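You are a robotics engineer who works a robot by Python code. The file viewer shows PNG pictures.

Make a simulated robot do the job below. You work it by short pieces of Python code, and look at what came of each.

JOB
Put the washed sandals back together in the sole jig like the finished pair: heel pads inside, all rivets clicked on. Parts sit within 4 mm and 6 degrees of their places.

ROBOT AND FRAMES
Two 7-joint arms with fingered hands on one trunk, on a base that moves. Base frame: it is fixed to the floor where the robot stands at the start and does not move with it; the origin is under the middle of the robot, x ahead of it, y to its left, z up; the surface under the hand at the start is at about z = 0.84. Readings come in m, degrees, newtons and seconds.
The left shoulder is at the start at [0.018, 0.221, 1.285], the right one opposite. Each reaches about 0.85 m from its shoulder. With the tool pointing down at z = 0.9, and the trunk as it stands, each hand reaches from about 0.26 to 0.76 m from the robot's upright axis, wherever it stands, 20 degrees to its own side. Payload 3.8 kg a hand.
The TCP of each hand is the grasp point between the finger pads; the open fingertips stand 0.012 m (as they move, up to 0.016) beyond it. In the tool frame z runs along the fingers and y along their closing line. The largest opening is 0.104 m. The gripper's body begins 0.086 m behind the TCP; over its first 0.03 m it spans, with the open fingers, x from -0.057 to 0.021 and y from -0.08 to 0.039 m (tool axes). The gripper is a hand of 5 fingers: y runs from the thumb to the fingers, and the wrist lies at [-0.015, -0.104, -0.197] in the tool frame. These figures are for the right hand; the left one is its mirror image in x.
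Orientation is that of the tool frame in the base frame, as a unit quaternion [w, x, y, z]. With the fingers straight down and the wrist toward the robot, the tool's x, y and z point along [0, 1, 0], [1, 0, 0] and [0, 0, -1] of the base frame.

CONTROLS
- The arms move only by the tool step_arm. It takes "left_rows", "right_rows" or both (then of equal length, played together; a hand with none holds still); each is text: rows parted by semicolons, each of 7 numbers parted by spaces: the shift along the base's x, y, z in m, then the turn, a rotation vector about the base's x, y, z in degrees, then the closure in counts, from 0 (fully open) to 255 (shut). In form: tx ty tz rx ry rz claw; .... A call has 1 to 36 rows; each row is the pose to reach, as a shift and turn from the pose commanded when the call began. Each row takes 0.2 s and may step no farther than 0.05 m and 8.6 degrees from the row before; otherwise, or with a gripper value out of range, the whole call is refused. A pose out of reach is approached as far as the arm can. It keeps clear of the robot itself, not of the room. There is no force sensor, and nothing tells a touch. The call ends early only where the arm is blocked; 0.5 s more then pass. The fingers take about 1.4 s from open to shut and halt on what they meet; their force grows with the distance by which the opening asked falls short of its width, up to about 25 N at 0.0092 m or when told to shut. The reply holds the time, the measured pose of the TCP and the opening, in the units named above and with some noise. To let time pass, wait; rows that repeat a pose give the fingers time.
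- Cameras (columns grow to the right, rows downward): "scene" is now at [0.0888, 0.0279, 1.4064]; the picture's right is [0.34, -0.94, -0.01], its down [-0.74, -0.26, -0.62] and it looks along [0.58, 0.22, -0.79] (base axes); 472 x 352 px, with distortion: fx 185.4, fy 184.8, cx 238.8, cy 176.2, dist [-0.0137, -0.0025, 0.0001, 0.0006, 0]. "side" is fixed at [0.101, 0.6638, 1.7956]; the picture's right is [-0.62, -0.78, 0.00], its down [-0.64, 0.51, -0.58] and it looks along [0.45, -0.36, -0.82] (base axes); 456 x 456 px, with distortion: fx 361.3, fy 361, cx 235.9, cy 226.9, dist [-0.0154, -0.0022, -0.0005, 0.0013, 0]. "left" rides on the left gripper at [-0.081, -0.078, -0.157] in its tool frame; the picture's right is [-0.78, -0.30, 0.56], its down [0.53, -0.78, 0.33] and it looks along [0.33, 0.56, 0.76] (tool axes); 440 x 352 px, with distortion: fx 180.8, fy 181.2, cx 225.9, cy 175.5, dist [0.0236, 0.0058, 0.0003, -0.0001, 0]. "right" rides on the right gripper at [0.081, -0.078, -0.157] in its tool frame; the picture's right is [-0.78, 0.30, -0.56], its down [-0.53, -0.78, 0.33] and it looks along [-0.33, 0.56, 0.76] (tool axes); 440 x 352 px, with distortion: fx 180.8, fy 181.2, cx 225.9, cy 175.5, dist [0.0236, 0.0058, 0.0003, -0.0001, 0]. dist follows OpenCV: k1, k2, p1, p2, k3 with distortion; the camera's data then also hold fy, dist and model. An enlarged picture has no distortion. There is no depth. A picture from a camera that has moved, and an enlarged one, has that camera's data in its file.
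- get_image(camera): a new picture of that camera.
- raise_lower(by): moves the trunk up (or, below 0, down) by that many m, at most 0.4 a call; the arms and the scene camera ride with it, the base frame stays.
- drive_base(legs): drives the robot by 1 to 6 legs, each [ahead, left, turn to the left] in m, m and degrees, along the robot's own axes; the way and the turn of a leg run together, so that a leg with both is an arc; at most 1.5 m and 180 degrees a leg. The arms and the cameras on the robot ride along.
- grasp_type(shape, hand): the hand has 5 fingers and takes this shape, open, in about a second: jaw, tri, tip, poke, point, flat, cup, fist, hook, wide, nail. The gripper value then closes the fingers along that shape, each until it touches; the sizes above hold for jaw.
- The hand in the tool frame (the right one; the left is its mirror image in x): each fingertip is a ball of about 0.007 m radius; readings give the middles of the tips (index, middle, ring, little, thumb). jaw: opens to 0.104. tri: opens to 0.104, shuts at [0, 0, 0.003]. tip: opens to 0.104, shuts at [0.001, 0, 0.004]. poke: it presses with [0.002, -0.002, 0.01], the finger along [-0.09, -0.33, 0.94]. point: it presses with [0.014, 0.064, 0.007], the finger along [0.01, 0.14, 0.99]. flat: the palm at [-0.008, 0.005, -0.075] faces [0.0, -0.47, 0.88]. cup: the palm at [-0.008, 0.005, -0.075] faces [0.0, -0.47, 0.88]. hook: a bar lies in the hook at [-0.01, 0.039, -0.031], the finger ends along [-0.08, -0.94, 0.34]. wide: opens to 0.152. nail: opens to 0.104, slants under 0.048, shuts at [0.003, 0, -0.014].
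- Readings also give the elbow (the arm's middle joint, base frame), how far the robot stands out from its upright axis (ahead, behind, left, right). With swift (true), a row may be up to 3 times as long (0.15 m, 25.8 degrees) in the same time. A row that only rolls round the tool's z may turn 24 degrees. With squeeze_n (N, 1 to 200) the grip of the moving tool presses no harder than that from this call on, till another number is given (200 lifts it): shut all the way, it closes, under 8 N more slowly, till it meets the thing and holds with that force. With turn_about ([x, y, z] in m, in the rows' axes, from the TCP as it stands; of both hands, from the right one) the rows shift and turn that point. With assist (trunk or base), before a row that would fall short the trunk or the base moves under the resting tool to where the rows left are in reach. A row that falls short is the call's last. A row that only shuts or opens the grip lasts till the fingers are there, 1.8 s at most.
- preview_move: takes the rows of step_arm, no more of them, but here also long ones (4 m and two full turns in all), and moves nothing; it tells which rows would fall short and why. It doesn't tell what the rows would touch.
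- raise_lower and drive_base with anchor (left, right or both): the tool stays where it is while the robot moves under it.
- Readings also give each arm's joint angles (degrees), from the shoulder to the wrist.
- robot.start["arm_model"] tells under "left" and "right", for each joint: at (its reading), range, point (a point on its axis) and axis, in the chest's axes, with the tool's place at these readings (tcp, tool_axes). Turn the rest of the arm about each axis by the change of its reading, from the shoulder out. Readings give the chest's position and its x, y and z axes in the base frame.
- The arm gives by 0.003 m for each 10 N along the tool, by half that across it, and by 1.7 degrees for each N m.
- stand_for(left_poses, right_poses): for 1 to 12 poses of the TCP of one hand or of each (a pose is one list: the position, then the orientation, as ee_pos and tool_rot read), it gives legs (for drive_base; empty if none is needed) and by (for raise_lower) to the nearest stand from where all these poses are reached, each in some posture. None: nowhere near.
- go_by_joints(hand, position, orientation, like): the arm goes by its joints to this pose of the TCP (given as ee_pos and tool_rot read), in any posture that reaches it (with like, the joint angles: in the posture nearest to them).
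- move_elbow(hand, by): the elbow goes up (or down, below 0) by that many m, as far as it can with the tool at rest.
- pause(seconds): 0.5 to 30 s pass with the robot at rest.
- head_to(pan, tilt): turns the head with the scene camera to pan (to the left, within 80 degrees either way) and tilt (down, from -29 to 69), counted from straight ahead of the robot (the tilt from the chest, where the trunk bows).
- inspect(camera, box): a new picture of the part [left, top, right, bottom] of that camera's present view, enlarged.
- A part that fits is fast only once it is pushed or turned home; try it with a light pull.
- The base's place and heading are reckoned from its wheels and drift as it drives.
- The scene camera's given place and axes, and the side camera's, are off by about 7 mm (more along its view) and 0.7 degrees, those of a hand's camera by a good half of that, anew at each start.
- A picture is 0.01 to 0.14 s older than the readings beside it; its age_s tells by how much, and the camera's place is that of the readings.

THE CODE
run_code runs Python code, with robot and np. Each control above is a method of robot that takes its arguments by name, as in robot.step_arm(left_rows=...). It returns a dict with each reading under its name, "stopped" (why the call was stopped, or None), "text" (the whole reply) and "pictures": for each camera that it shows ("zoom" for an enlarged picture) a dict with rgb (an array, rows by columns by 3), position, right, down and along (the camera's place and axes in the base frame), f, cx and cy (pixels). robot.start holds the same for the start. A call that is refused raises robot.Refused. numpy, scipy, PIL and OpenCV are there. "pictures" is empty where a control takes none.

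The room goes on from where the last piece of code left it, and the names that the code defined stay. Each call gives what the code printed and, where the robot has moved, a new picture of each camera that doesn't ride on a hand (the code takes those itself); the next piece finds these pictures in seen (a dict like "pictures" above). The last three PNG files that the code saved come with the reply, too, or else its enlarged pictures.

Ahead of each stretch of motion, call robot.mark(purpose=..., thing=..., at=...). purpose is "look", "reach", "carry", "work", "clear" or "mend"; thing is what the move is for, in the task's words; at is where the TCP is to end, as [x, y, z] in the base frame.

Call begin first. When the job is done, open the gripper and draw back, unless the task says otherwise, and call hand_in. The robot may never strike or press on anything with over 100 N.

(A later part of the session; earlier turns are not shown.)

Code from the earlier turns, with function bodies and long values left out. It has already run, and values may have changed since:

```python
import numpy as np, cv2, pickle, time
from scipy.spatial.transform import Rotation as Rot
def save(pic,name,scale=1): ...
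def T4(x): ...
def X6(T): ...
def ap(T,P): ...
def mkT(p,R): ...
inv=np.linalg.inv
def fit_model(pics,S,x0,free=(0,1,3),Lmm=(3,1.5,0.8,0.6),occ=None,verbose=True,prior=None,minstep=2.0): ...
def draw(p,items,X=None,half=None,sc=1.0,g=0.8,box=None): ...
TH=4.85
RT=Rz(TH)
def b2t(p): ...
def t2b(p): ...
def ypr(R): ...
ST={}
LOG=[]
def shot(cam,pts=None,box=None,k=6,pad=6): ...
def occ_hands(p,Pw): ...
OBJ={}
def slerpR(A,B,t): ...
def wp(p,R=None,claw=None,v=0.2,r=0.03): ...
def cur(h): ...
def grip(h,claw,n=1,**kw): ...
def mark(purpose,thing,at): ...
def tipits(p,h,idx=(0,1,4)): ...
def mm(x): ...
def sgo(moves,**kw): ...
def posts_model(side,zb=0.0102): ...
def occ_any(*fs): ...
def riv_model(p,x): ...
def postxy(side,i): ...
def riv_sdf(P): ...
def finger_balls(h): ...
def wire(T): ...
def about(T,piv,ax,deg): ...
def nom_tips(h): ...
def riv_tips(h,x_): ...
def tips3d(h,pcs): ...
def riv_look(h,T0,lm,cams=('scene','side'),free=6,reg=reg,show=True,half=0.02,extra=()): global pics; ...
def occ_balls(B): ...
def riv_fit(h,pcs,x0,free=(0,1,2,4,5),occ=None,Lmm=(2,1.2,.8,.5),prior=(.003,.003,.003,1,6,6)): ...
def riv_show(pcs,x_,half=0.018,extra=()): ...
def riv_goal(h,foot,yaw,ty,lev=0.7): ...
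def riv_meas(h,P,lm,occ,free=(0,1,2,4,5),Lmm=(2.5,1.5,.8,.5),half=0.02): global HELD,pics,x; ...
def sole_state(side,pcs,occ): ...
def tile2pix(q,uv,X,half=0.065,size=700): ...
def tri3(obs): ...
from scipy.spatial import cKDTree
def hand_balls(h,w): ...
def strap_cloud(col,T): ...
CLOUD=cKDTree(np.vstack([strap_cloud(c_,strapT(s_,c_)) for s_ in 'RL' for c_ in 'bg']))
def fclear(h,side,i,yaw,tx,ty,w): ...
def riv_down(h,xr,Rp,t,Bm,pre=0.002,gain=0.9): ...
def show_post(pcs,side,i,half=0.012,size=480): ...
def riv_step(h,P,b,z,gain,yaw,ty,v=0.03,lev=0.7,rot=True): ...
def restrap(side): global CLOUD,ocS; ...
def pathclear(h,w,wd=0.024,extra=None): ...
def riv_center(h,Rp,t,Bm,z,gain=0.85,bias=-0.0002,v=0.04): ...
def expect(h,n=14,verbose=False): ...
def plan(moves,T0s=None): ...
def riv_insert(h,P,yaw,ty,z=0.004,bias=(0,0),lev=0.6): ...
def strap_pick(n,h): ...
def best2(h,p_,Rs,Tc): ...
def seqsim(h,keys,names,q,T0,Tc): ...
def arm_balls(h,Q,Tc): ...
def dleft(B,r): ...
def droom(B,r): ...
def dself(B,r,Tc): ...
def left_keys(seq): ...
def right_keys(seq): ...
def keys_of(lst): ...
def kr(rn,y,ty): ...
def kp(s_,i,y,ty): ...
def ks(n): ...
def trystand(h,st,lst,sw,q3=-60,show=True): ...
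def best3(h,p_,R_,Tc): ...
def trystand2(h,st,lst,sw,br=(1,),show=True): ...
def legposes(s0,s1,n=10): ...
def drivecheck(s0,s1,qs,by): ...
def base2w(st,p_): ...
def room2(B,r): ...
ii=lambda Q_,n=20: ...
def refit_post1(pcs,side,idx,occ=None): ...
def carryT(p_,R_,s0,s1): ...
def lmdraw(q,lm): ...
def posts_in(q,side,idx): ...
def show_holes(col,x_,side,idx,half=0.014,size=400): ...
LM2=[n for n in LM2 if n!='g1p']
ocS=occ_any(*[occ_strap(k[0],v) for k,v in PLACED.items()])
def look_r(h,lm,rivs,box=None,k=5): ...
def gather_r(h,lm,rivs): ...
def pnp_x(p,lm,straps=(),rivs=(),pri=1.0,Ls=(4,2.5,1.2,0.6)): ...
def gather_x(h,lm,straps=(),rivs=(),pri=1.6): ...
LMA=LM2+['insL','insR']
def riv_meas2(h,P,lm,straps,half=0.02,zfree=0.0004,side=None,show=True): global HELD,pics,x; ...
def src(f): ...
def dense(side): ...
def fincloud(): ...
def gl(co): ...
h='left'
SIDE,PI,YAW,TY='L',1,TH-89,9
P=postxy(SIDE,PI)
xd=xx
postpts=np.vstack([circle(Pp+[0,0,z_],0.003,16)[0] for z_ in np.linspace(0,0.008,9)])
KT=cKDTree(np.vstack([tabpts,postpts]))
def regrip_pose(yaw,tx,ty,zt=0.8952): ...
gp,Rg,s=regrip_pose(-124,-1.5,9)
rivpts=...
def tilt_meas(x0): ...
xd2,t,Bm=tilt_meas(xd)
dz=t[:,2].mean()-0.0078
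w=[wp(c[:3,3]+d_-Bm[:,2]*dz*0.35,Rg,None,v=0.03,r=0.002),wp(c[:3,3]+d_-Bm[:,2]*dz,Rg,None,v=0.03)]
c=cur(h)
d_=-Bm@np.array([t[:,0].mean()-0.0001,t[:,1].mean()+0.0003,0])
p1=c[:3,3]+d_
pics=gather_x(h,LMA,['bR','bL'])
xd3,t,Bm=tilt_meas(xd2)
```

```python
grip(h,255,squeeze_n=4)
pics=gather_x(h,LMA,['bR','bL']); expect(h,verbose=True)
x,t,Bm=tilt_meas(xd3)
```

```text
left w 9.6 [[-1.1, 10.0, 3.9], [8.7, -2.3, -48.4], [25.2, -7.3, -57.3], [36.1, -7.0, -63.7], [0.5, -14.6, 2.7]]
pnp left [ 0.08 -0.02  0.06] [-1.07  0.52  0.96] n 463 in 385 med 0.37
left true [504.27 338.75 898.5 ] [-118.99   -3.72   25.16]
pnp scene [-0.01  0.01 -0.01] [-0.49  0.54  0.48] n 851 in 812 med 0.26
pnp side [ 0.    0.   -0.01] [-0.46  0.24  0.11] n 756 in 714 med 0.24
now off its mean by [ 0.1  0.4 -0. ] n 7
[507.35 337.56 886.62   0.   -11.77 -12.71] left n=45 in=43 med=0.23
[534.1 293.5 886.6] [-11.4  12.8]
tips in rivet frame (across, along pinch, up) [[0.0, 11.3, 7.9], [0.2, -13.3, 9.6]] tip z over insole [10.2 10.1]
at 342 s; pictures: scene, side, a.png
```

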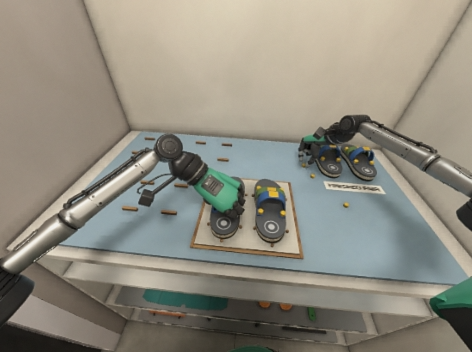

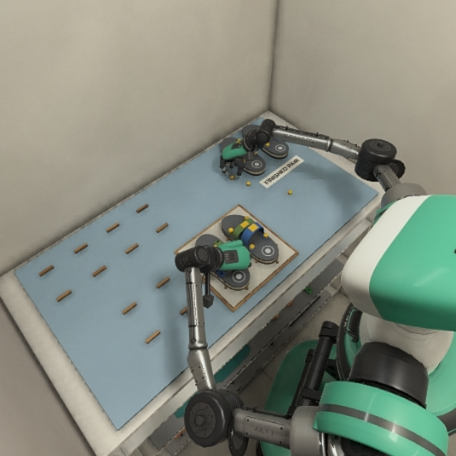

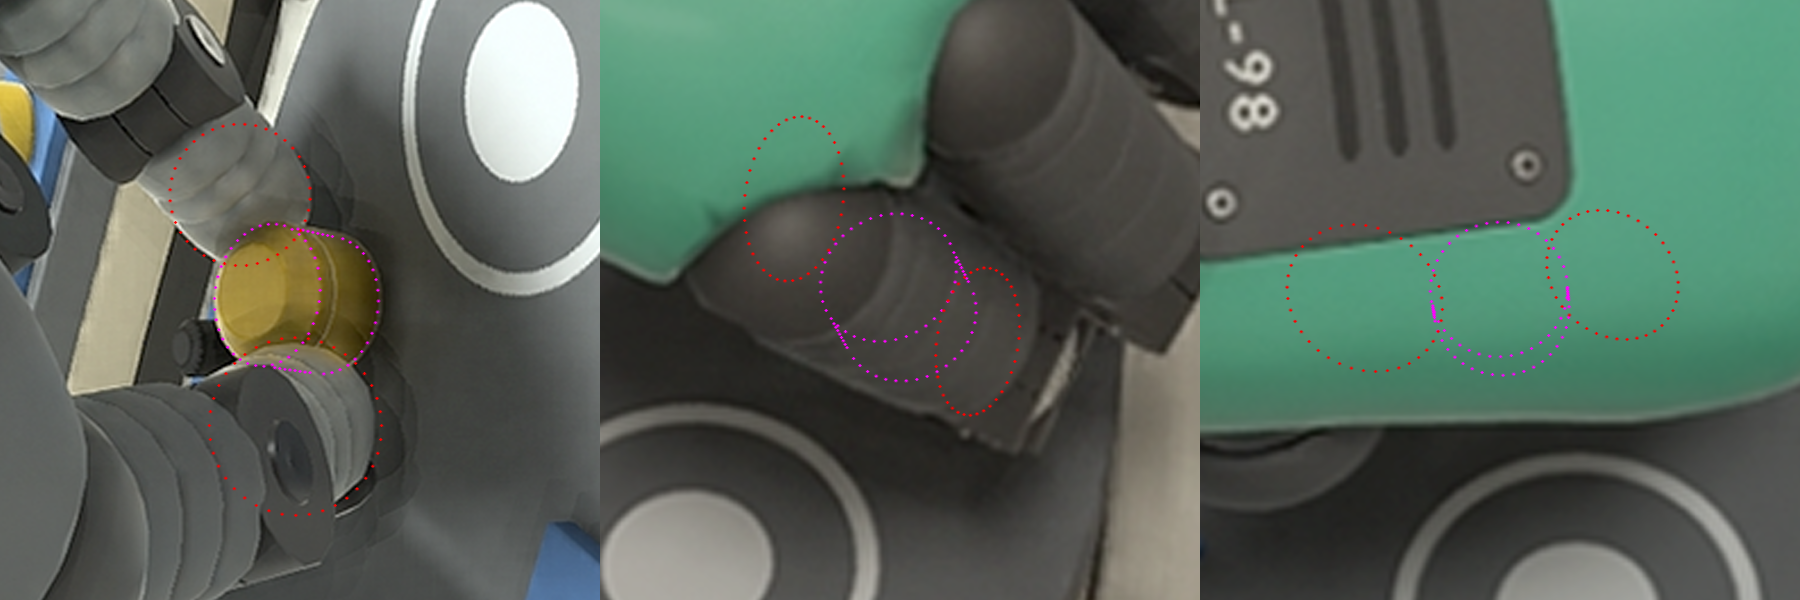

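```python
HELD=inv(cur(h))@T4(x); print(HELD[:3,3]*1000); YAW,TY=TH-90,9
foot=np.r_[(x[:3]+t2b([-0.0005,0.0,0]))[:2],P[2]+0.005]
p1,R1=riv_goal(h,foot,YAW,TY,0.7); print(ypr(R1)-[TH,0,0])
c=cur(h); Rm=slerpR(c[:3,:3],R1,0.1); pm=x[:3]+[0,0,0.0042]-Rm@HELD[:3,3]
w=[wp(pm,Rm,None,v=0.03,r=0.002),wp(p1,R1,None,v=0.04)]
pl=plan({h:w})[h][1]; B,Rr,N=hand_balls(h,0.012); rv0=ap(inv(T4(xd)),rivpts)
for r_ in pl:
    T_=mkT(r_[0],r_[1]); W=ap(T_,B); V=ap(T_@HELD,rv0)
    print('strap %.1f tab/post %.1f rivet-post %.1f low %.1f'%((CLOUD.query(W)[0]-Rr).min()*1000,(KT.query(W)[0]-Rr).min()*1000,cKDTree(postpts).query(V)[0].min()*1000,(V[:,2].min()-0.8848)*1000))
sgo({h:w})
b=riv_meas2(h,P,LMA,['bR','bL'],zfree=0.003)
```

```text
[-2.0827 -1.2405 12.0829]
[-90.0313   0.3997   8.6105]
strap 7.3 tab/post 6.3 rivet-post 4.6 low 0.8
strap 8.7 tab/post 7.4 rivet-post 4.6 low 3.6
strap 10.6 tab/post 7.1 rivet-post 4.6 low 4.8
strap 12.3 tab/post 6.0 rivet-post 4.9 low 5.6
strap 10.9 tab/post 4.7 rivet-post 4.7 low 6.3
strap 9.4 tab/post 3.5 rivet-post 4.7 low 7.0
strap 8.4 tab/post 2.5 rivet-post 4.7 low 7.7
strap 8.2 tab/post 2.3 rivet-post 4.7 low 7.8
sim left 8 rows q [ 73.  15. -67.  91.  86. -73. -48.] sw 66 cl min 0.110 end 0.135 jm min 36 end 38 d 0.478
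left 8 rows; off [-0.4 -0.7  1. ] [ 0.24 -0.25 -0.15]
left p [509.6 325.2 904.8] ypr [-86.34   0.65   8.86] w 7.2 tip q [ 72.  15. -67.  91.  84. -74. -48.] E [0.281 0.596 1.032] cl 0.129
t 344.2 base [0.0638, 0.2407, 25.7] chest [0.0735, 0.2429, 1.1517] out [0.656, 0.373, 0.34, 0.536]
pnp left [0.09 0.   0.03] [-0.92  1.31 -0.56] n 697 in 537 med 0.57
left true [507.1  336.23 904.3 ] [-85.33   0.6    8.84]
pnp scene [-0.01  0.01 -0.01] [-0.5   0.52  0.48] n 864 in 822 med 0.26
pnp side [ 0.    0.   -0.01] [-0.44  0.2   0.04] n 547 in 522 med 0.26
[506.33 336.75 890.98  32.74   0.23  -1.68] left n=47 in=44 med=0.21 | scene n=47 in=32 med=0.37 | side n=33 in=29 med=0.30
in hand change [-0.46 -0.82 -1.07  0.    0.4  -1.31]
foot from seat (u,v,z) [-10.86   9.48   3.35] axis [-1.4 -1. ]
now off its mean by [-0.1 -0.  -0.4] n 8
tips from rivet (across, along pinch, up) [[0.5, 11.4, 8.9], [0.6, -13.2, 10.7]]
at 344 s; pictures: scene, side, a.png
```

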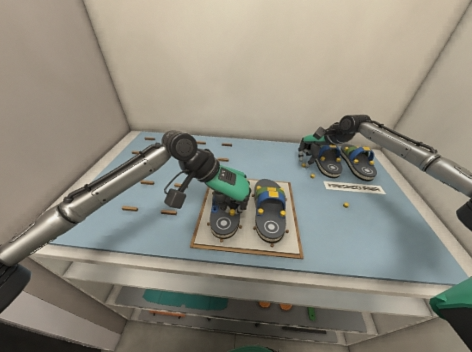

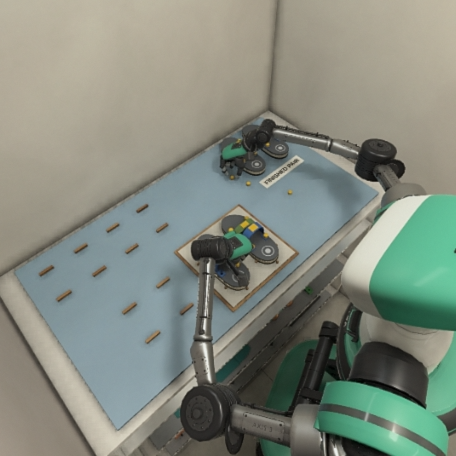

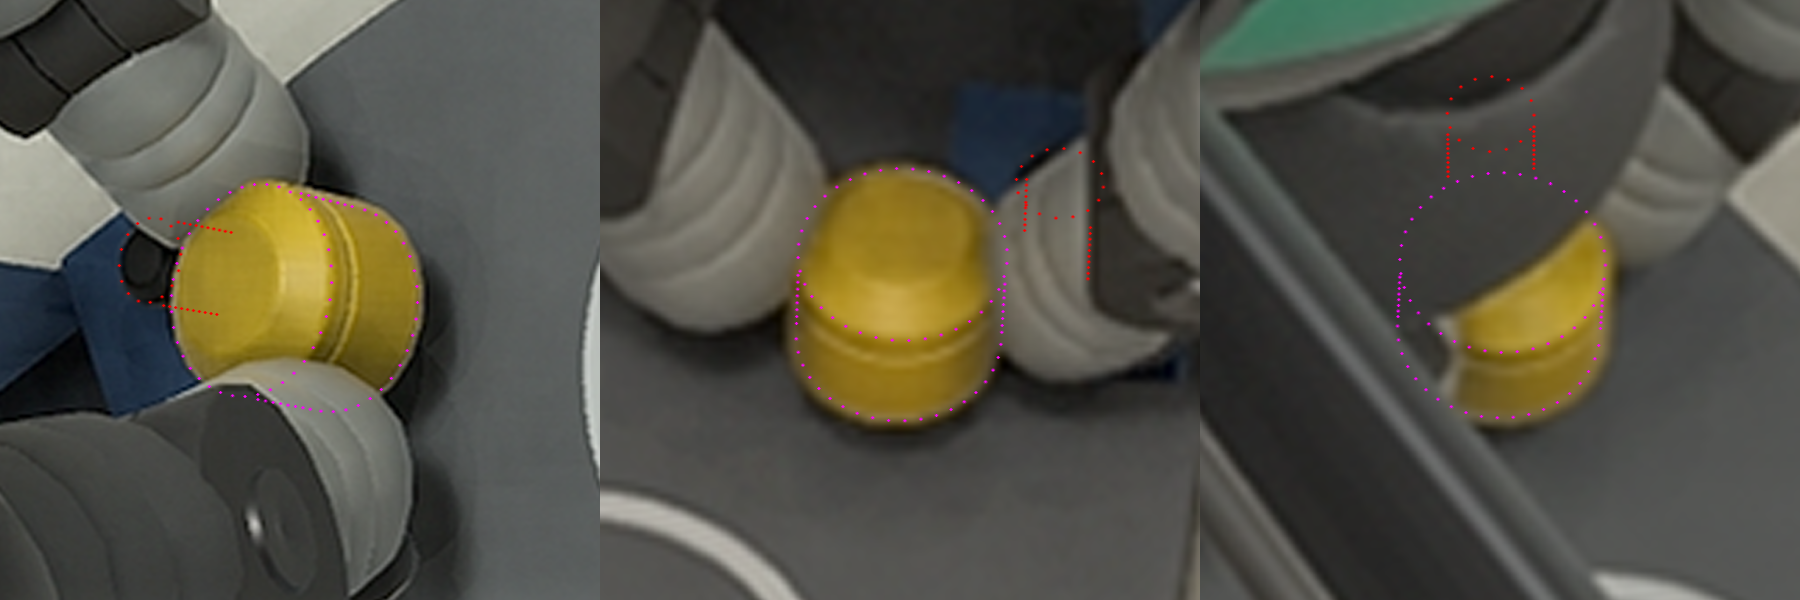

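```python
x_old=x.copy()
for tl in(0,10,20):
    x0=x.copy(); Tn=T4(x0); Rn=Rot.from_rotvec(t2b([0,np.radians(tl),0])).as_matrix(); piv=ap(Tn,[0,0,0.008]); x0=X6(mkT(piv+Rn@(Tn[:3,3]-piv),Rn@Tn[:3,:3]))
    xx=fit_model(pics,riv_model,x0,free=(0,1,2,4,5),occ=occ_any(ocS,occ_balls(finger_balls(h)(None))),Lmm=(2,1.2,.8,.5),prior=[.004,.004,.004,1,20,20])
    print(((xx[:3]-P)@RT*1000).round(1),(np.degrees(np.arcsin(T4(xx)[:2,2]@RT[:2,:2]))).round(1))
    c=cur(h); a_=T4(xx)[:3,2]; e=c[:3,1]-a_*(a_@c[:3,1]); e/=np.linalg.norm(e); B=np.stack([np.cross(a_,e),e,a_],1); print(((ap(c,nom_tips(h))-xx[:3])@B*1000).round(1).tolist())
print(np.array(ST['left_fingertips'])*1000,ST['left_grip_width'],ST['t'])
tp=tips3d(h,pics[:2]); print('seen tips',(((tp-xx[:3])@B)*1000).round(1).tolist())
riv_show(pics,xx,0.02,tipits(pics[0],h,(0,4)))
```

```text
[506.38 336.73 890.93  32.74   0.21  -1.72] left n=47 in=44 med=0.21 | scene n=47 in=34 med=0.38 | side n=33 in=29 med=0.29
[-10.8   9.5   3.3] [-1.4 -1. ]
[[0.7, 11.3, 9.1], [0.9, -13.5, 10.5]]
[506.37 336.73 890.93  32.96   0.23  -1.72] left n=47 in=44 med=0.20 | scene n=47 in=34 med=0.38 | side n=33 in=29 med=0.28
[-10.8   9.5   3.3] [-1.4 -1. ]
[[0.7, 11.3, 9.2], [0.9, -13.5, 10.5]]
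[506.38 336.73 890.93  33.94   0.27  -1.82] left n=44 in=44 med=0.19 | scene n=46 in=34 med=0.40 | side n=31 in=28 med=0.25
[-10.8   9.5   3.3] [-1.5 -1.1]
[[0.7, 11.2, 9.2], [0.9, -13.5, 10.5]]
[[ -1.3  10.9   5.3]
 [  8.5  -3.5 -53.3]
 [ 24.7  -5.7 -60.4]
 [ 36.6  -6.4 -66.7]
 [  0.  -13.8   3.3]] 0.0072 344.2
tips in tool [[-0.6, 11.1, 6.6], [0.1, -13.5, 3.5]]
seen tips [[1.3, 11.5, 6.8], [1.5, -13.1, 9.8]]
at 344 s; pictures: a.png
```

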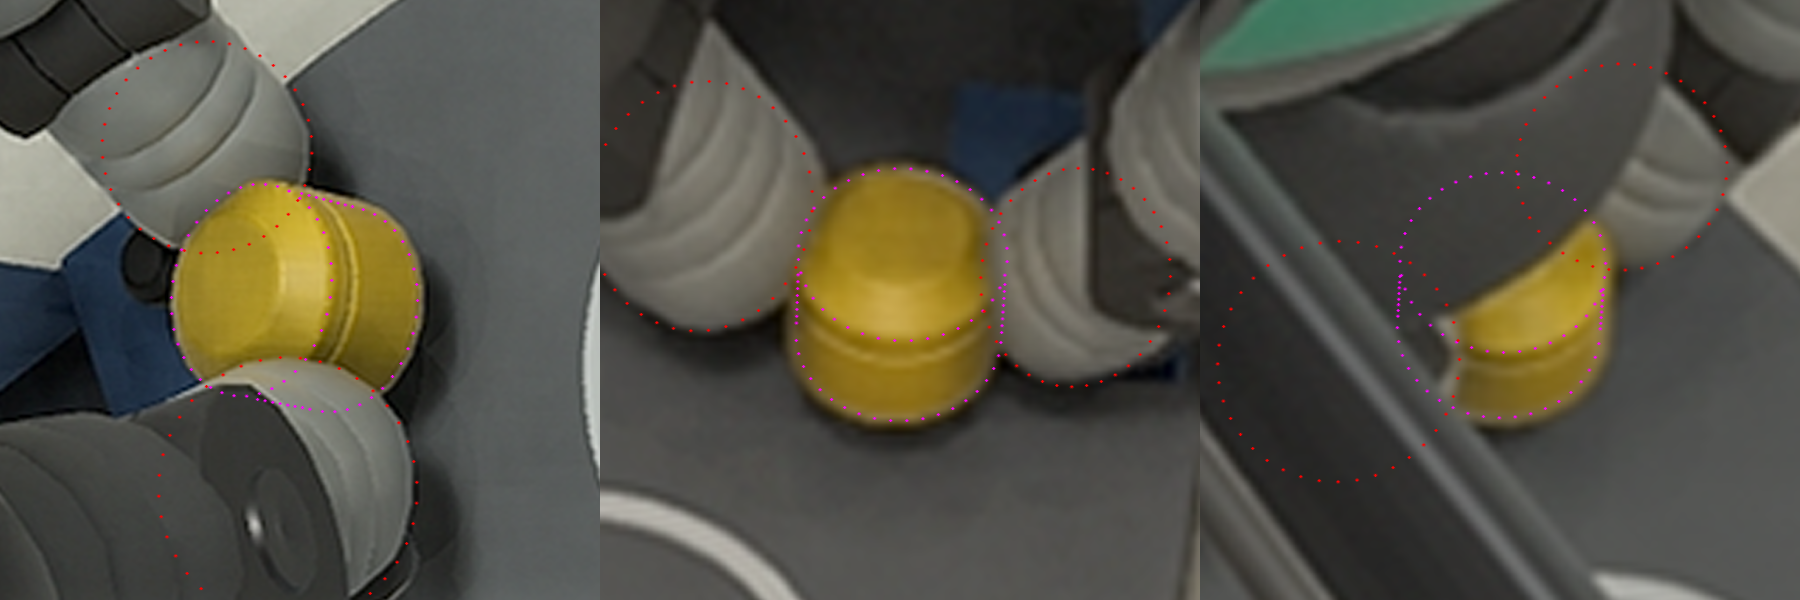

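```python
A=[];Wd=[]
for i in range(12):
    r=robot.get_image(camera='left')
    if 'left_fingertips' in r: A.append(r['left_fingertips']); Wd.append(r['left_grip_width'])
print(list(r.keys()),r['text'][:300])
if A: print((np.mean(A,0)*1000).round(1),(np.std(A,0)*1000).round(2),np.array(Wd)*1000,r['t'])
for l in LOG[-14:]:
    if isinstance(l,dict) and 'left_fingertips' in l: print(l['t'],l['left_grip_width'],(np.array(l['left_fingertips'])*1000)[[0,1,4]].round(1).tolist())
print(type(LOG[-1]))
X=x[:3]+[0,0,0.008]; out=[]
for cam in('left','scene'):
    q=shot(cam,np.array([X+d_ for d_ in np.array([[.03,.03,.03],[-.03,-.03,-.02],[.03,-.03,0],[-.03,.03,0]])]),k=6); h_=0.03*q['f']/np.linalg.norm(q['Cc']-X); out.append(cv2.resize(draw(q,[],X=X,half=h_,sc=450/h_),(900,900)))
save(np.hstack(out),'a.png')
```

```text
['stopped', 'text', 'taken', 'pictures'] taken
319.4 0.0233 [[-0.5, 18.5, 4.1], [9.6, -3.4, -50.6], [-0.6, -18.7, 3.1]]
322.3 0.0235 [[-0.5, 18.5, 4.1], [7.9, -3.8, -47.8], [-0.6, -18.7, 3.1]]
325.9 0.0235 [[-0.5, 18.5, 4.1], [7.9, -3.8, -47.8], [-0.6, -18.7, 3.1]]
327.7 0.0235 [[-0.5, 18.5, 4.1], [7.9, -3.8, -47.8], [-0.6, -18.7, 3.1]]
331.3 0.0235 [[-0.5, 18.5, 4.1], [7.9, -3.8, -47.8], [-0.6, -18.7, 3.1]]
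332.4 0.0236 [[-0.5, 18.5, 4.1], [7.9, -3.8, -47.8], [-0.6, -18.7, 3.1]]
332.9 0.0236 [[0.0, 16.7, 4.2], [7.9, -3.8, -47.8], [-0.6, -18.7, 3.1]]
333.6 0.0129 [[0.6, 13.7, 3.9], [7.9, -3.8, -47.8], [0.2, -13.3, 3.5]]
337.1 0.0 [[-1.9, 3.4, 3.4], [9.2, -2.8, -47.6], [0.4, -7.3, 3.7]]
339.1 0.0209 [[-0.8, 17.3, 3.7], [9.6, -3.1, -46.7], [0.6, -19.3, 3.2]]
340.5 0.0213 [[-0.8, 17.3, 3.7], [9.6, -3.1, -46.7], [0.8, -18.6, 2.8]]
341.1 0.0227 [[-0.8, 17.3, 3.7], [9.6, -3.1, -46.7], [-0.9, -19.3, 3.4]]
342.2 0.0096 [[-1.1, 10.0, 3.9], [8.7, -2.3, -48.4], [0.5, -14.6, 2.7]]
344.2 0.0072 [[-1.3, 10.9, 5.3], [8.5, -3.5, -53.3], [0.0, -13.8, 3.3]]
<class 'dict'>
at 344 s; pictures: a.png
```

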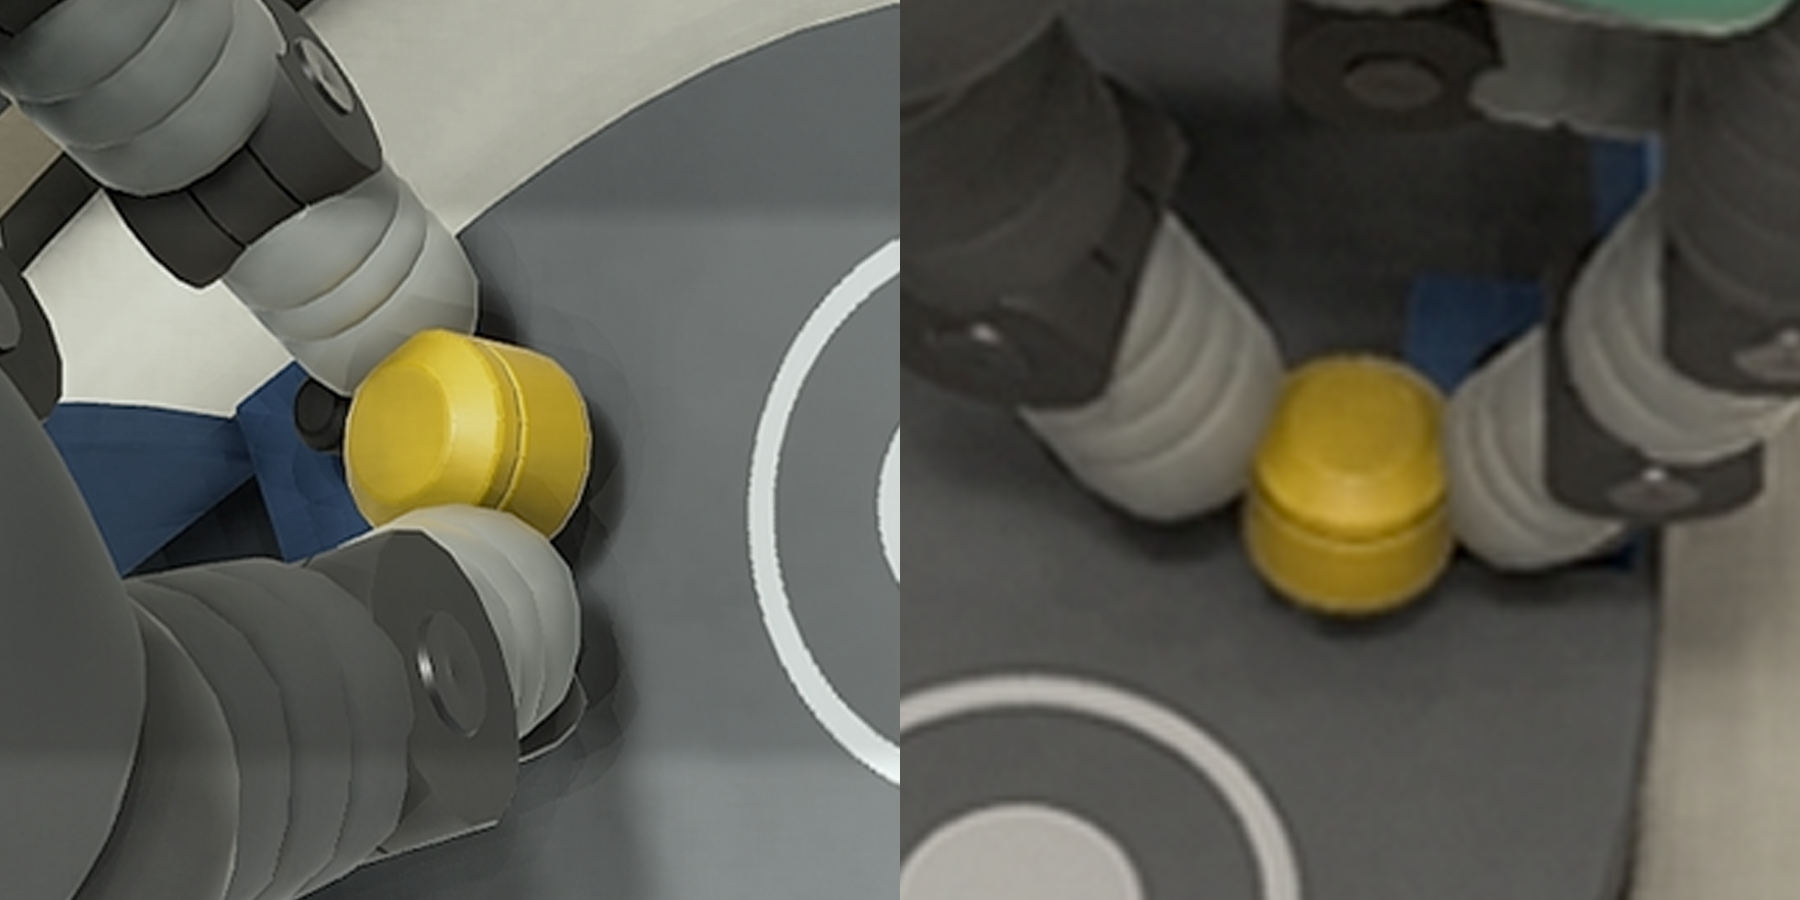

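```python
for l in LOG:
    if isinstance(l,dict) and 'left_fingertips' in l:
        for h_ in('left','right'):
            if l.get(h_+'_shape')=='tip' and l[h_+'_grip_width']<0.016:
                f_=np.array(l[h_+'_fingertips'])*1000
                print(l['t'],h_,'w %.1f'%(l[h_+'_grip_width']*1000),'gap %.1f'%(f_[0,1]-f_[4,1]),f_[[0,4]].round(1).tolist(),'mid z',f_[1,2].round(1),'z %.1f'%(l[h_+'_ee_pos'][2]*1000))
print(LOG[-1].get('text','')[:1500])
```

```text
197.0 right w 10.8 gap 22.0 [[1.5, 12.0, 4.2], [-0.4, -10.0, 1.5]] mid z -51.8 z 865.4
198.3 right w 11.6 gap 19.6 [[0.6, 10.5, 3.5], [-0.2, -9.1, 2.3]] mid z -53.7 z 871.2
200.3 right w 9.9 gap 16.7 [[1.4, 9.0, 2.7], [-0.4, -7.7, 1.6]] mid z -55.2 z 867.9
205.5 right w 5.8 gap 26.4 [[-0.9, 14.5, 4.6], [-0.6, -11.9, 3.7]] mid z -46.8 z 865.1
206.9 right w 2.8 gap 23.6 [[0.0, 11.7, 5.2], [-0.6, -11.9, 3.7]] mid z -54.6 z 871.2
210.2 right w 3.4 gap 23.9 [[0.0, 11.7, 5.2], [1.8, -12.2, 3.3]] mid z -54.6 z 916.5
211.4 right w 3.4 gap 23.9 [[0.0, 11.7, 5.2], [1.8, -12.2, 3.3]] mid z -54.6 z 911.2
212.6 right w 3.4 gap 25.1 [[1.7, 12.9, 4.3], [1.8, -12.2, 3.3]] mid z -54.6 z 907.4
213.9 right w 2.2 gap 23.5 [[1.0, 11.8, 5.5], [0.1, -11.7, 3.5]] mid z -58.0 z 901.8
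215.1 right w 3.0 gap 22.0 [[0.9, 11.3, 4.9], [0.5, -10.7, 3.0]] mid z -58.0 z 899.1
216.5 right w 2.1 gap 23.4 [[-0.2, 11.8, 4.5], [0.2, -11.6, 3.7]] mid z -59.2 z 899.7
217.4 right w 3.4 gap 23.4 [[-0.2, 11.8, 4.5], [0.2, -11.6, 3.7]] mid z -57.4 z 904.1
218.3 right w 3.5 gap 22.8 [[-0.2, 11.8, 4.5], [1.1, -11.0, 3.8]] mid z -57.4 z 900.3
224.5 right w 10.1 gap 24.5 [[0.4, 9.8, 4.0], [0.3, -14.7, 2.4]] mid z -51.5 z 863.4
227.0 right w 7.6 gap 24.5 [[0.4, 9.8, 4.0], [0.3, -14.7, 2.4]] mid z -54.9 z 914.7
227.9 right w 6.9 gap 24.4 [[1.0, 10.9, 4.9], [0.0, -13.5, 2.5]] mid z -54.9 z 912.0
228.5 right w 6.2 gap 24.3 [[0.4, 10.8, 4.6], [0.0, -13.5, 2.5]] mid z -54.9 z 907.6
229.2 right w 6.2 gap 23.9 [[0.4, 10.8, 4.6], [0.1, -13.1, 3.0]] mid z -54.9 z 907.1
230.3 right w 5.2 gap 22.6 [[1.0, 9.5, 5.7], [0.1, -13.1, 3.0]] mid z -58.1 z 901.9
231.4 right w 5.4 gap 17.7 [[2.1, 6.1, 2.8], [0.0, -11.6, 3.4]] mid z -58.1 z 898.2
235.2 right w 9.2 gap 25.4 [[1.3, 12.0, 3.6], [-0.2, -13.4, 2.7]] mid z -49.4 z 900.8
236.1 right w 9.3 gap 25.4 [[1.3, 12.0, 3.6], [-0.2, -13.4, 2.7]] mid z -55.6 z 904.6
237.1 right w 9.2 gap 24.7 [[1.5, 11.3, 3.9], [-0.2, -13.4, 2.7]] mid z -57.0 z 900.7
244.0 right w 5.3 gap 25.6 [[0.7, 13.1, 4.1], [-0.8, -12.5, 4.7]] mid z -46.5 z 865.5
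247.3 right w 9.0 gap 25.4 [[1.2, 12.1, 4.5], [0.3, -13.3, 3.4]] mid z -52.4 z 914.7
248.4 right w 9.0 gap 24.2 [[1.7, 10.9, 4.0], [0.3, -13.3, 3.4]] mid z -52.4 z 906.3
249.9 right w 9.4 gap 23.0 [[1.7, 10.9, 4.0], [0.2, -12.1, 2.7]] mid z -58.0 z 901.1
251.2 right w 8.4 gap 23.0 [[1.7, 10.9, 4.0], [0.2, -12.1, 2.7]] mid z -57.3 z 904.7
252.5 right w 6.6 gap 23.9 [[1.7, 10.9, 4.0], [-0.1, -13.0, 3.0]] mid z -54.4 z 902.2
311.5 left w 12.7 gap 25.9 [[-1.5, 12.2, 3.0], [0.6, -13.7, 3.4]] mid z -54.4 z 914.3
312.6 left w 12.7 gap 25.0 [[-1.5, 12.2, 3.0], [-0.3, -12.8, 2.7]] mid z -54.4 z 911.1
314.2 left w 13.0 gap 25.0 [[-1.5, 12.2, 3.0], [-0.3, -12.8, 2.7]] mid z -54.4 z 905.5
315.7 left w 12.5 gap 22.1 [[-1.3, 9.1, 3.4], [-0.3, -13.0, 2.2]] mid z -58.3 z 899.6
317.1 left w 12.1 gap 25.1 [[-1.1, 11.6, 4.0], [-1.4, -13.5, 3.5]] mid z -54.7 z 904.6
317.9 left w 12.1 gap 24.2 [[-1.1, 11.6, 4.0], [-0.6, -12.6, 2.8]] mid z -53.9 z 903.1
333.6 left w 12.9 gap 27.0 [[0.6, 13.7, 3.9], [0.2, -13.3, 3.5]] mid z -47.8 z 864.8
337.1 left w 0.0 gap 10.7 [[-1.9, 3.4, 3.4], [0.4, -7.3, 3.7]] mid z -47.6 z 915.8
342.2 left w 9.6 gap 24.6 [[-1.1, 10.0, 3.9], [0.5, -14.6, 2.7]] mid z -48.4 z 899.7
344.2 left w 7.2 gap 24.7 [[-1.3, 10.9, 5.3], [0.0, -13.8, 3.3]] mid z -53.3 z 905.1
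t: 344.2
left_ee_pos: [0.5093, 0.325, 0.9051]
left_tool_rot: [-0.008, 0.997, 0.032, 0.077]
left_grip_width: 0.0072
left_shape: tip
left_fingertips: [[-0.0013, 0.0109, 0.0053], [0.0085, -0.0035, -0.0533], [0.0247, -0.0057, -0.0604], [0.0366, -0.0064, -0.0667], [0.0, -0.0138, 0.0033]]
left_joint angles: [72.2, 14.8, -66.8, 90.7, 84.5, -73.5, -48.2]
left_elbow: [0.2293, 0.6178, 1.0319]
right_ee_pos: [0.808, 0.1027, 0.8773]
right_tool_rot: [-0.023, 0.485, 0.874, 0.011]
right_grip_width: 0.0204
right_shape: tip
right_fingertips: [[-0.0001, 0.0182, 0.004], [-0.0088, -0.0037, -0.0477], [-0.0247, -0.007, -0.0567], [-0.0359, -0.0075, -0.0614], [0.0, -0.0195, 0.003]]
right_joint angles: [68.7, 66.0, -61.0, 72.9, 83.1, -51.7, -2.7]
right_elbow: [0.4341, -0.1141, 1.0883]
left joints allow a turn about the tool's z of: [130.0, -130.0]
trunk travel left (down, up): [-0.225, 0.231]
robot x, y, heading: [0.0638, 0.2407, 25.7]
stands out: [0.656, 0.373, 0.34, 0.536]
chest position: [0.0735, 0.2429, 1.1517]
chest axes: [[0.8911, 0.4314, -0.141], [-0.4358, 0.9001, 0.0002], [0.127, 0.0613, 0.99]]
head pan, tilt: [-16.9, 34.0]
at 344 s; pictures: none, as the robot has not moved
```

```python
x=xx; HELD=inv(cur(h))@T4(x); c=cur(h)
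p1,R1=riv_goal(h,P+[0,0,0.0112],YAW,TY,0.75); print(ypr(R1)-[TH,0,0])
w=[wp(np.r_[(c[:3,3]+(p1-c[:3,3])*0.05)[:2],p1[2]+0.0012],None,None,v=0.035,r=0.004),wp(p1,R1,None,v=0.03)]
pl=plan({h:w})[h][1]; B,Rr,N=hand_balls(h,0.011)
for r_ in pl:
    T_=mkT(r_[0],r_[1]); W=ap(T_,B); V=ap(T_@HELD,rv0)
    print('strap %.1f tab/post %.1f rivet-post %.1f low %.1f'%((CLOUD.query(W)[0]-Rr).min()*1000,(KT.query(W)[0]-Rr).min()*1000,cKDTree(postpts).query(V)[0].min()*1000,(V[:,2].min()-P[2])*1000))
mark('carry','rivet',riv_goal(h,P,YAW,TY,0.75)[0])
sgo({h:w})
b=riv_meas2(h,P,LMA,['bR','bL'],zfree=0.001)
```

```text
[-89.9691  -0.3943   7.7887]
strap 9.2 tab/post 2.6 rivet-post 4.5 low 4.6
strap 13.3 tab/post 5.8 rivet-post 4.3 low 9.2
strap 13.2 tab/post 7.5 rivet-post 4.1 low 11.9
strap 9.4 tab/post 7.5 rivet-post 3.6 low 11.5
strap 6.3 tab/post 8.4 rivet-post 4.5 low 11.2
strap 5.6 tab/post 8.6 rivet-post 5.0 low 11.2
sim left 6 rows q [ 73.  12. -66.  87.  86. -74. -49.] sw 64 cl min 0.131 end 0.131 jm min 35 end 35 d 0.491
left 6 rows; off [ 0.4  0.2 -0.7] [-0.14 -0.07  0.18]
left p [521.6 316.9 912.1] ypr [-85.94  -0.5    7.86] w 6.5 tip q [ 74.  12. -67.  87.  87. -73. -49.] E [0.288 0.588 1.039] cl 0.130
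t 345.5 base [0.0638, 0.2407, 25.7] chest [0.0735, 0.2429, 1.1519] out [0.656, 0.373, 0.329, 0.536]
pnp left [ 0.03 -0.01  0.04] [-1.41  1.51 -0.87] n 780 in 583 med 0.59
left true [518.98 328.54 911.23] [-84.89  -0.5    7.88]
pnp scene [-0.02  0.01 -0.01] [-0.41  0.54  0.55] n 983 in 927 med 0.28
pnp side [ 0.    0.   -0.01] [-0.49  0.24  0.13] n 585 in 553 med 0.26
[518.2  328.62 897.72  34.32  -1.56   1.83] left n=42 in=39 med=0.20 | scene n=45 in=35 med=0.35 | side n=25 in=25 med=0.35
in hand change [ 0.14 -0.14 -0.15  0.   -1.34  2.28]
foot from seat (u,v,z) [ 0.28  0.38 10.08] axis [0.8 2.3]
now off its mean by [ 0.1  0.5 -0.8] n 9
tips from rivet (across, along pinch, up) [[0.5, 10.0, 9.3], [0.6, -13.6, 10.6]]
at 346 s; pictures: scene, side, a.png
```

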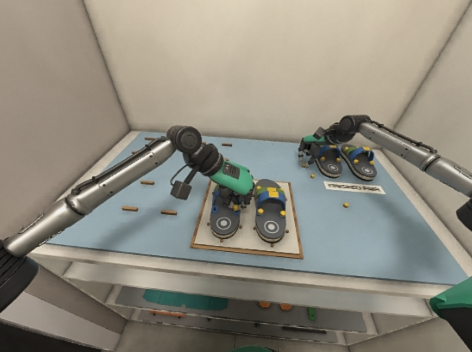

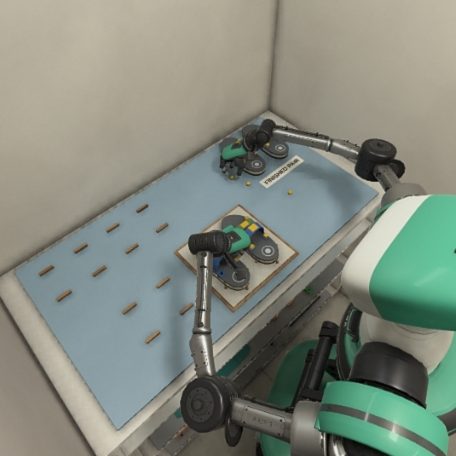

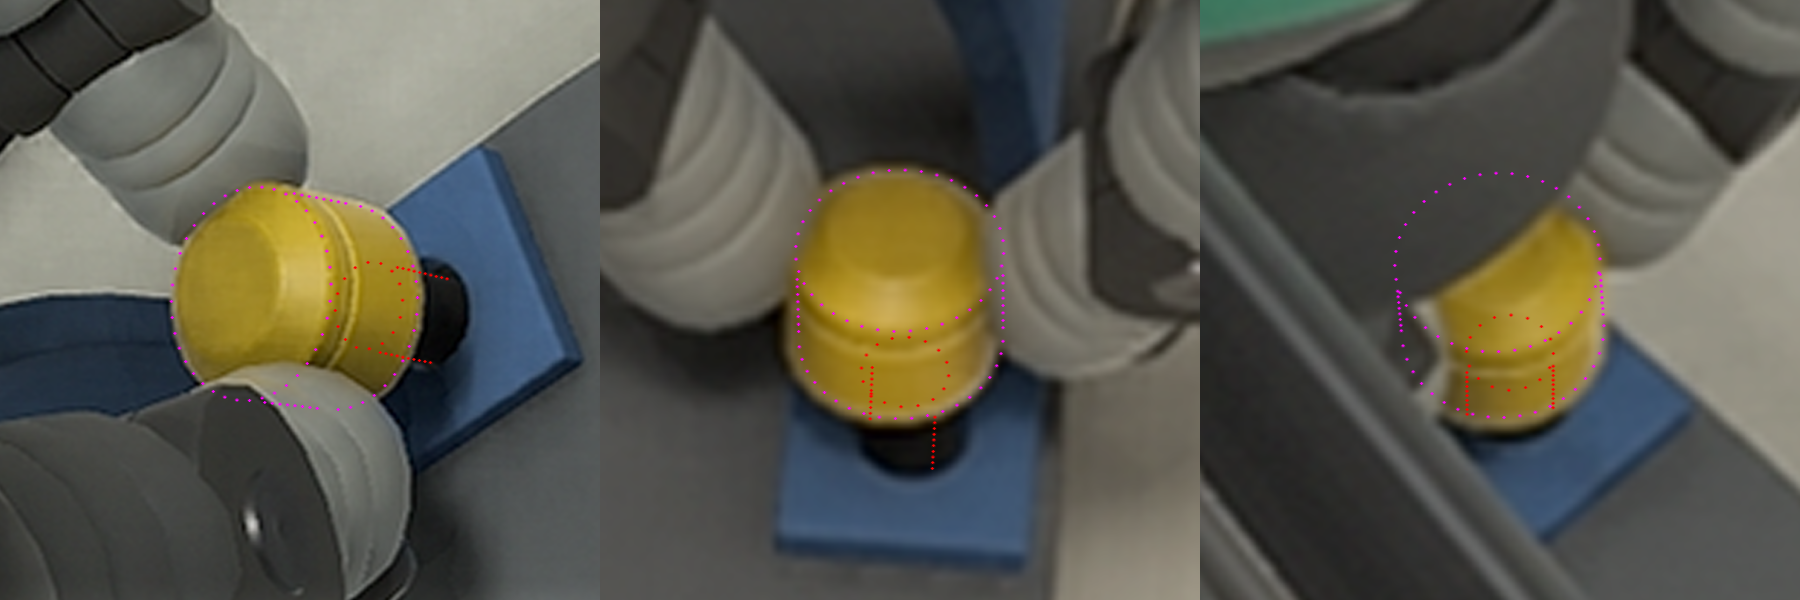

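```python
pics=gather_x(h,LM2+['insR'],['bR'])
xi,d=sole_state('L',pics[1:],ocS)
xi,d=sole_state('L',pics,ocS)
xo=fit_model(pics,lambda p,x_:(lambda S:[s for i in(0,2,3) for s in S[i*(len(S)//4):(i+1)*(len(S)//4)]])(posts_model('L',0.0205)(p,x_)),OBJ['outL']['x'],free=(0,1),Lmm=(2,1.2,.8,.6),occ=occ_any(occ_hands,ocS),minstep=1.0); print('posts',mm(xo-OBJ['outL']['x']))
x0=x.copy(); x0[4:]=(x0[4:]+np.array(xx[4:]))/2
for sel in([0,1,2],[0,1],[1,2]):
    x2=riv_fit(h,[pics[i] for i in sel],x0,occ=ocS,Lmm=(2,1.2,.8,.5),prior=(.002,.002,.0003,1,2,2)); print(sel,((x2[:3]-P)@RT*1000).round(2),(np.degrees(T4(x2)[:2,2]@RT[:2,:2])).round(1))
save(np.hstack([cv2.resize(lmdraw(pics[0],LMA),None,fx=0.7,fy=0.7)]),'a.png')
```

```text
pnp left [0.1  0.01 0.06] [-0.68  1.52 -1.23] n 468 in 370 med 0.42
left true [519.58 328.32 910.89] [-84.95  -0.54   7.86]
pnp scene [-0.01  0.01 -0.01] [-0.36  0.48  0.35] n 700 in 661 med 0.27
pnp side [ 0.    0.   -0.01] [-0.43  0.18  0.06] n 554 in 521 med 0.26
[515.15 356.84 884.74   5.07   0.06   0.08] scene n=124 in=122 med=0.14 | side n=32 in=32 med=0.15
insole at the posts moved [[0.0, -0.2, 0.1], [-0.0, -0.2, 0.0], [0.1, -0.2, -0.0], [-0.0, -0.2, -0.1]]
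[515.52 356.95 884.43   4.99  -0.27   0.01] left n=148 in=88 med=0.41 | scene n=119 in=117 med=0.26 | side n=31 in=31 med=0.29
insole at the posts moved [[0.5, -0.0, -0.4], [0.3, -0.0, -0.1], [0.5, -0.2, -0.4], [0.3, -0.2, -0.1]]
[515.45 357.33 866.64   5.13   0.     0.  ] left n=32 in=24 med=0.34 | scene n=28 in=28 med=0.19
posts [ 0.14 -0.28  0.    0.    0.    0.  ]
[518.6  328.63 897.58  34.32  -1.04   0.86] left n=44 in=39 med=0.29 | scene n=44 in=31 med=0.53 | side n=28 in=25 med=0.31
[0, 1, 2] [0.68 0.35 9.94] [0.2 1.3]
[518.6  328.54 897.51  34.32  -0.71   1.7 ] left n=42 in=41 med=0.29 | scene n=45 in=31 med=0.60
[0, 1] [0.67 0.26 9.87] [1.1 1.5]
[518.65 328.55 897.39  34.32  -3.07   1.34] scene n=46 in=35 med=0.23 | side n=27 in=27 med=0.15
[1, 2] [0.73 0.27 9.76] [-0.3  3.3]
at 346 s; pictures: a.png
```

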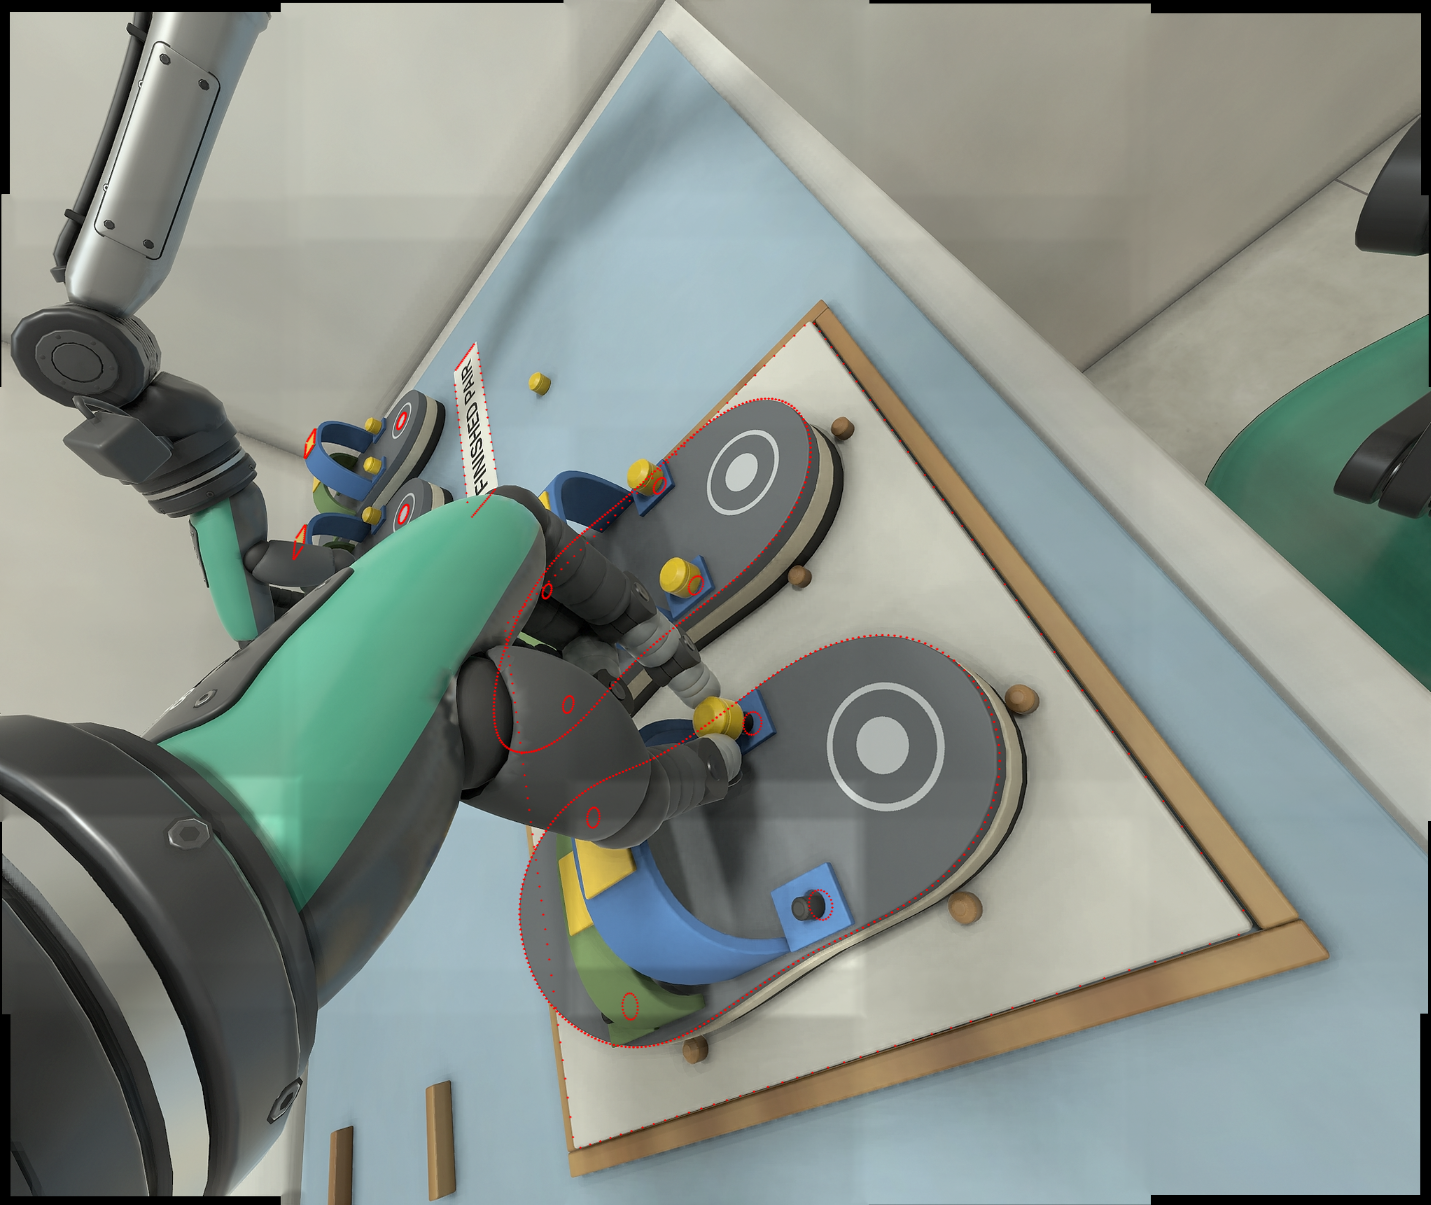

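```python
OBJ['outL']['x'][:2]+=[0.00005,-0.00025]; OBJ['insL']['x'][:2]+=[0.0,-0.00015]; P=postxy(SIDE,PI)
pics=gather_x(h,LMA,['bR','bL']); c=cur(h); e=expect(h,verbose=True)
p1=c[:3,3]+t2b([-0.00035,-0.0006,0.0002]); print((p1-e[:3,3])*1000)
sgo({h:[wp(p1,None,None,v=0.012,r=0.0005),wp(p1-[0,0,0.0062],None,None,v=0.014)]})
b=riv_meas2(h,P,LMA,['bR','bL'],zfree=0.002)
```

```text
pnp left [ 0.01 -0.02  0.05] [-1.43  1.27 -1.01] n 780 in 552 med 0.61
left true [519.04 328.33 911.13] [-84.88  -0.5    7.9 ]
pnp scene [-0.01  0.01 -0.01] [-0.38  0.52  0.39] n 984 in 918 med 0.29
pnp side [ 0.    0.   -0.01] [-0.48  0.22  0.1 ] n 585 in 554 med 0.24
now off its mean by [ 0.1  0.3 -0.9] n 9
[-0.2125 -0.3314 -0.673 ]
sim left 5 rows q [ 73.  13. -67.  87.  86. -73. -49.] sw 65 cl min 0.132 end 0.132 jm min 36 end 36 d 0.491
left 5 rows; off [-1.  -0.1 -1.9] [ 0.01 -0.   -0.  ]
left p [520.3 316.2 904.2] ypr [-85.94  -0.49   7.86] w 6.5 tip q [ 73.  12. -68.  87.  86. -73. -49.] E [0.289 0.591 1.037] cl 0.128
t 346.6 base [0.0638, 0.2407, 25.7] chest [0.0734, 0.2429, 1.1519] out [0.656, 0.373, 0.329, 0.536]
pnp left [-0.01 -0.04  0.05] [-0.92  0.71  0.31] n 747 in 516 med 0.66
left true [518.32 327.1  904.57] [-84.87  -0.49   7.92]
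pnp scene [-0.01  0.01 -0.01] [-0.4   0.46  0.4 ] n 955 in 883 med 0.29
pnp side [ 0.    0.   -0.01] [-0.49  0.22  0.07] n 575 in 546 med 0.25
[518.27 327.83 891.77  34.34  -4.29  -5.21] left n=45 in=38 med=0.30 | scene n=45 in=43 med=0.32 | side n=31 in=31 med=0.21
in hand change [ 0.72  0.64  0.71  0.   -2.72 -7.  ]
foot from seat (u,v,z) [ 0.25 -0.17  4.13] axis [-6.6  1.2]
now off its mean by [-0.3 -0.5 -0.4] n 10
tips from rivet (across, along pinch, up) [[-0.3, 10.6, 8.6], [-0.1, -13.8, 9.9]]
at 347 s; pictures: scene, side, a.png
```

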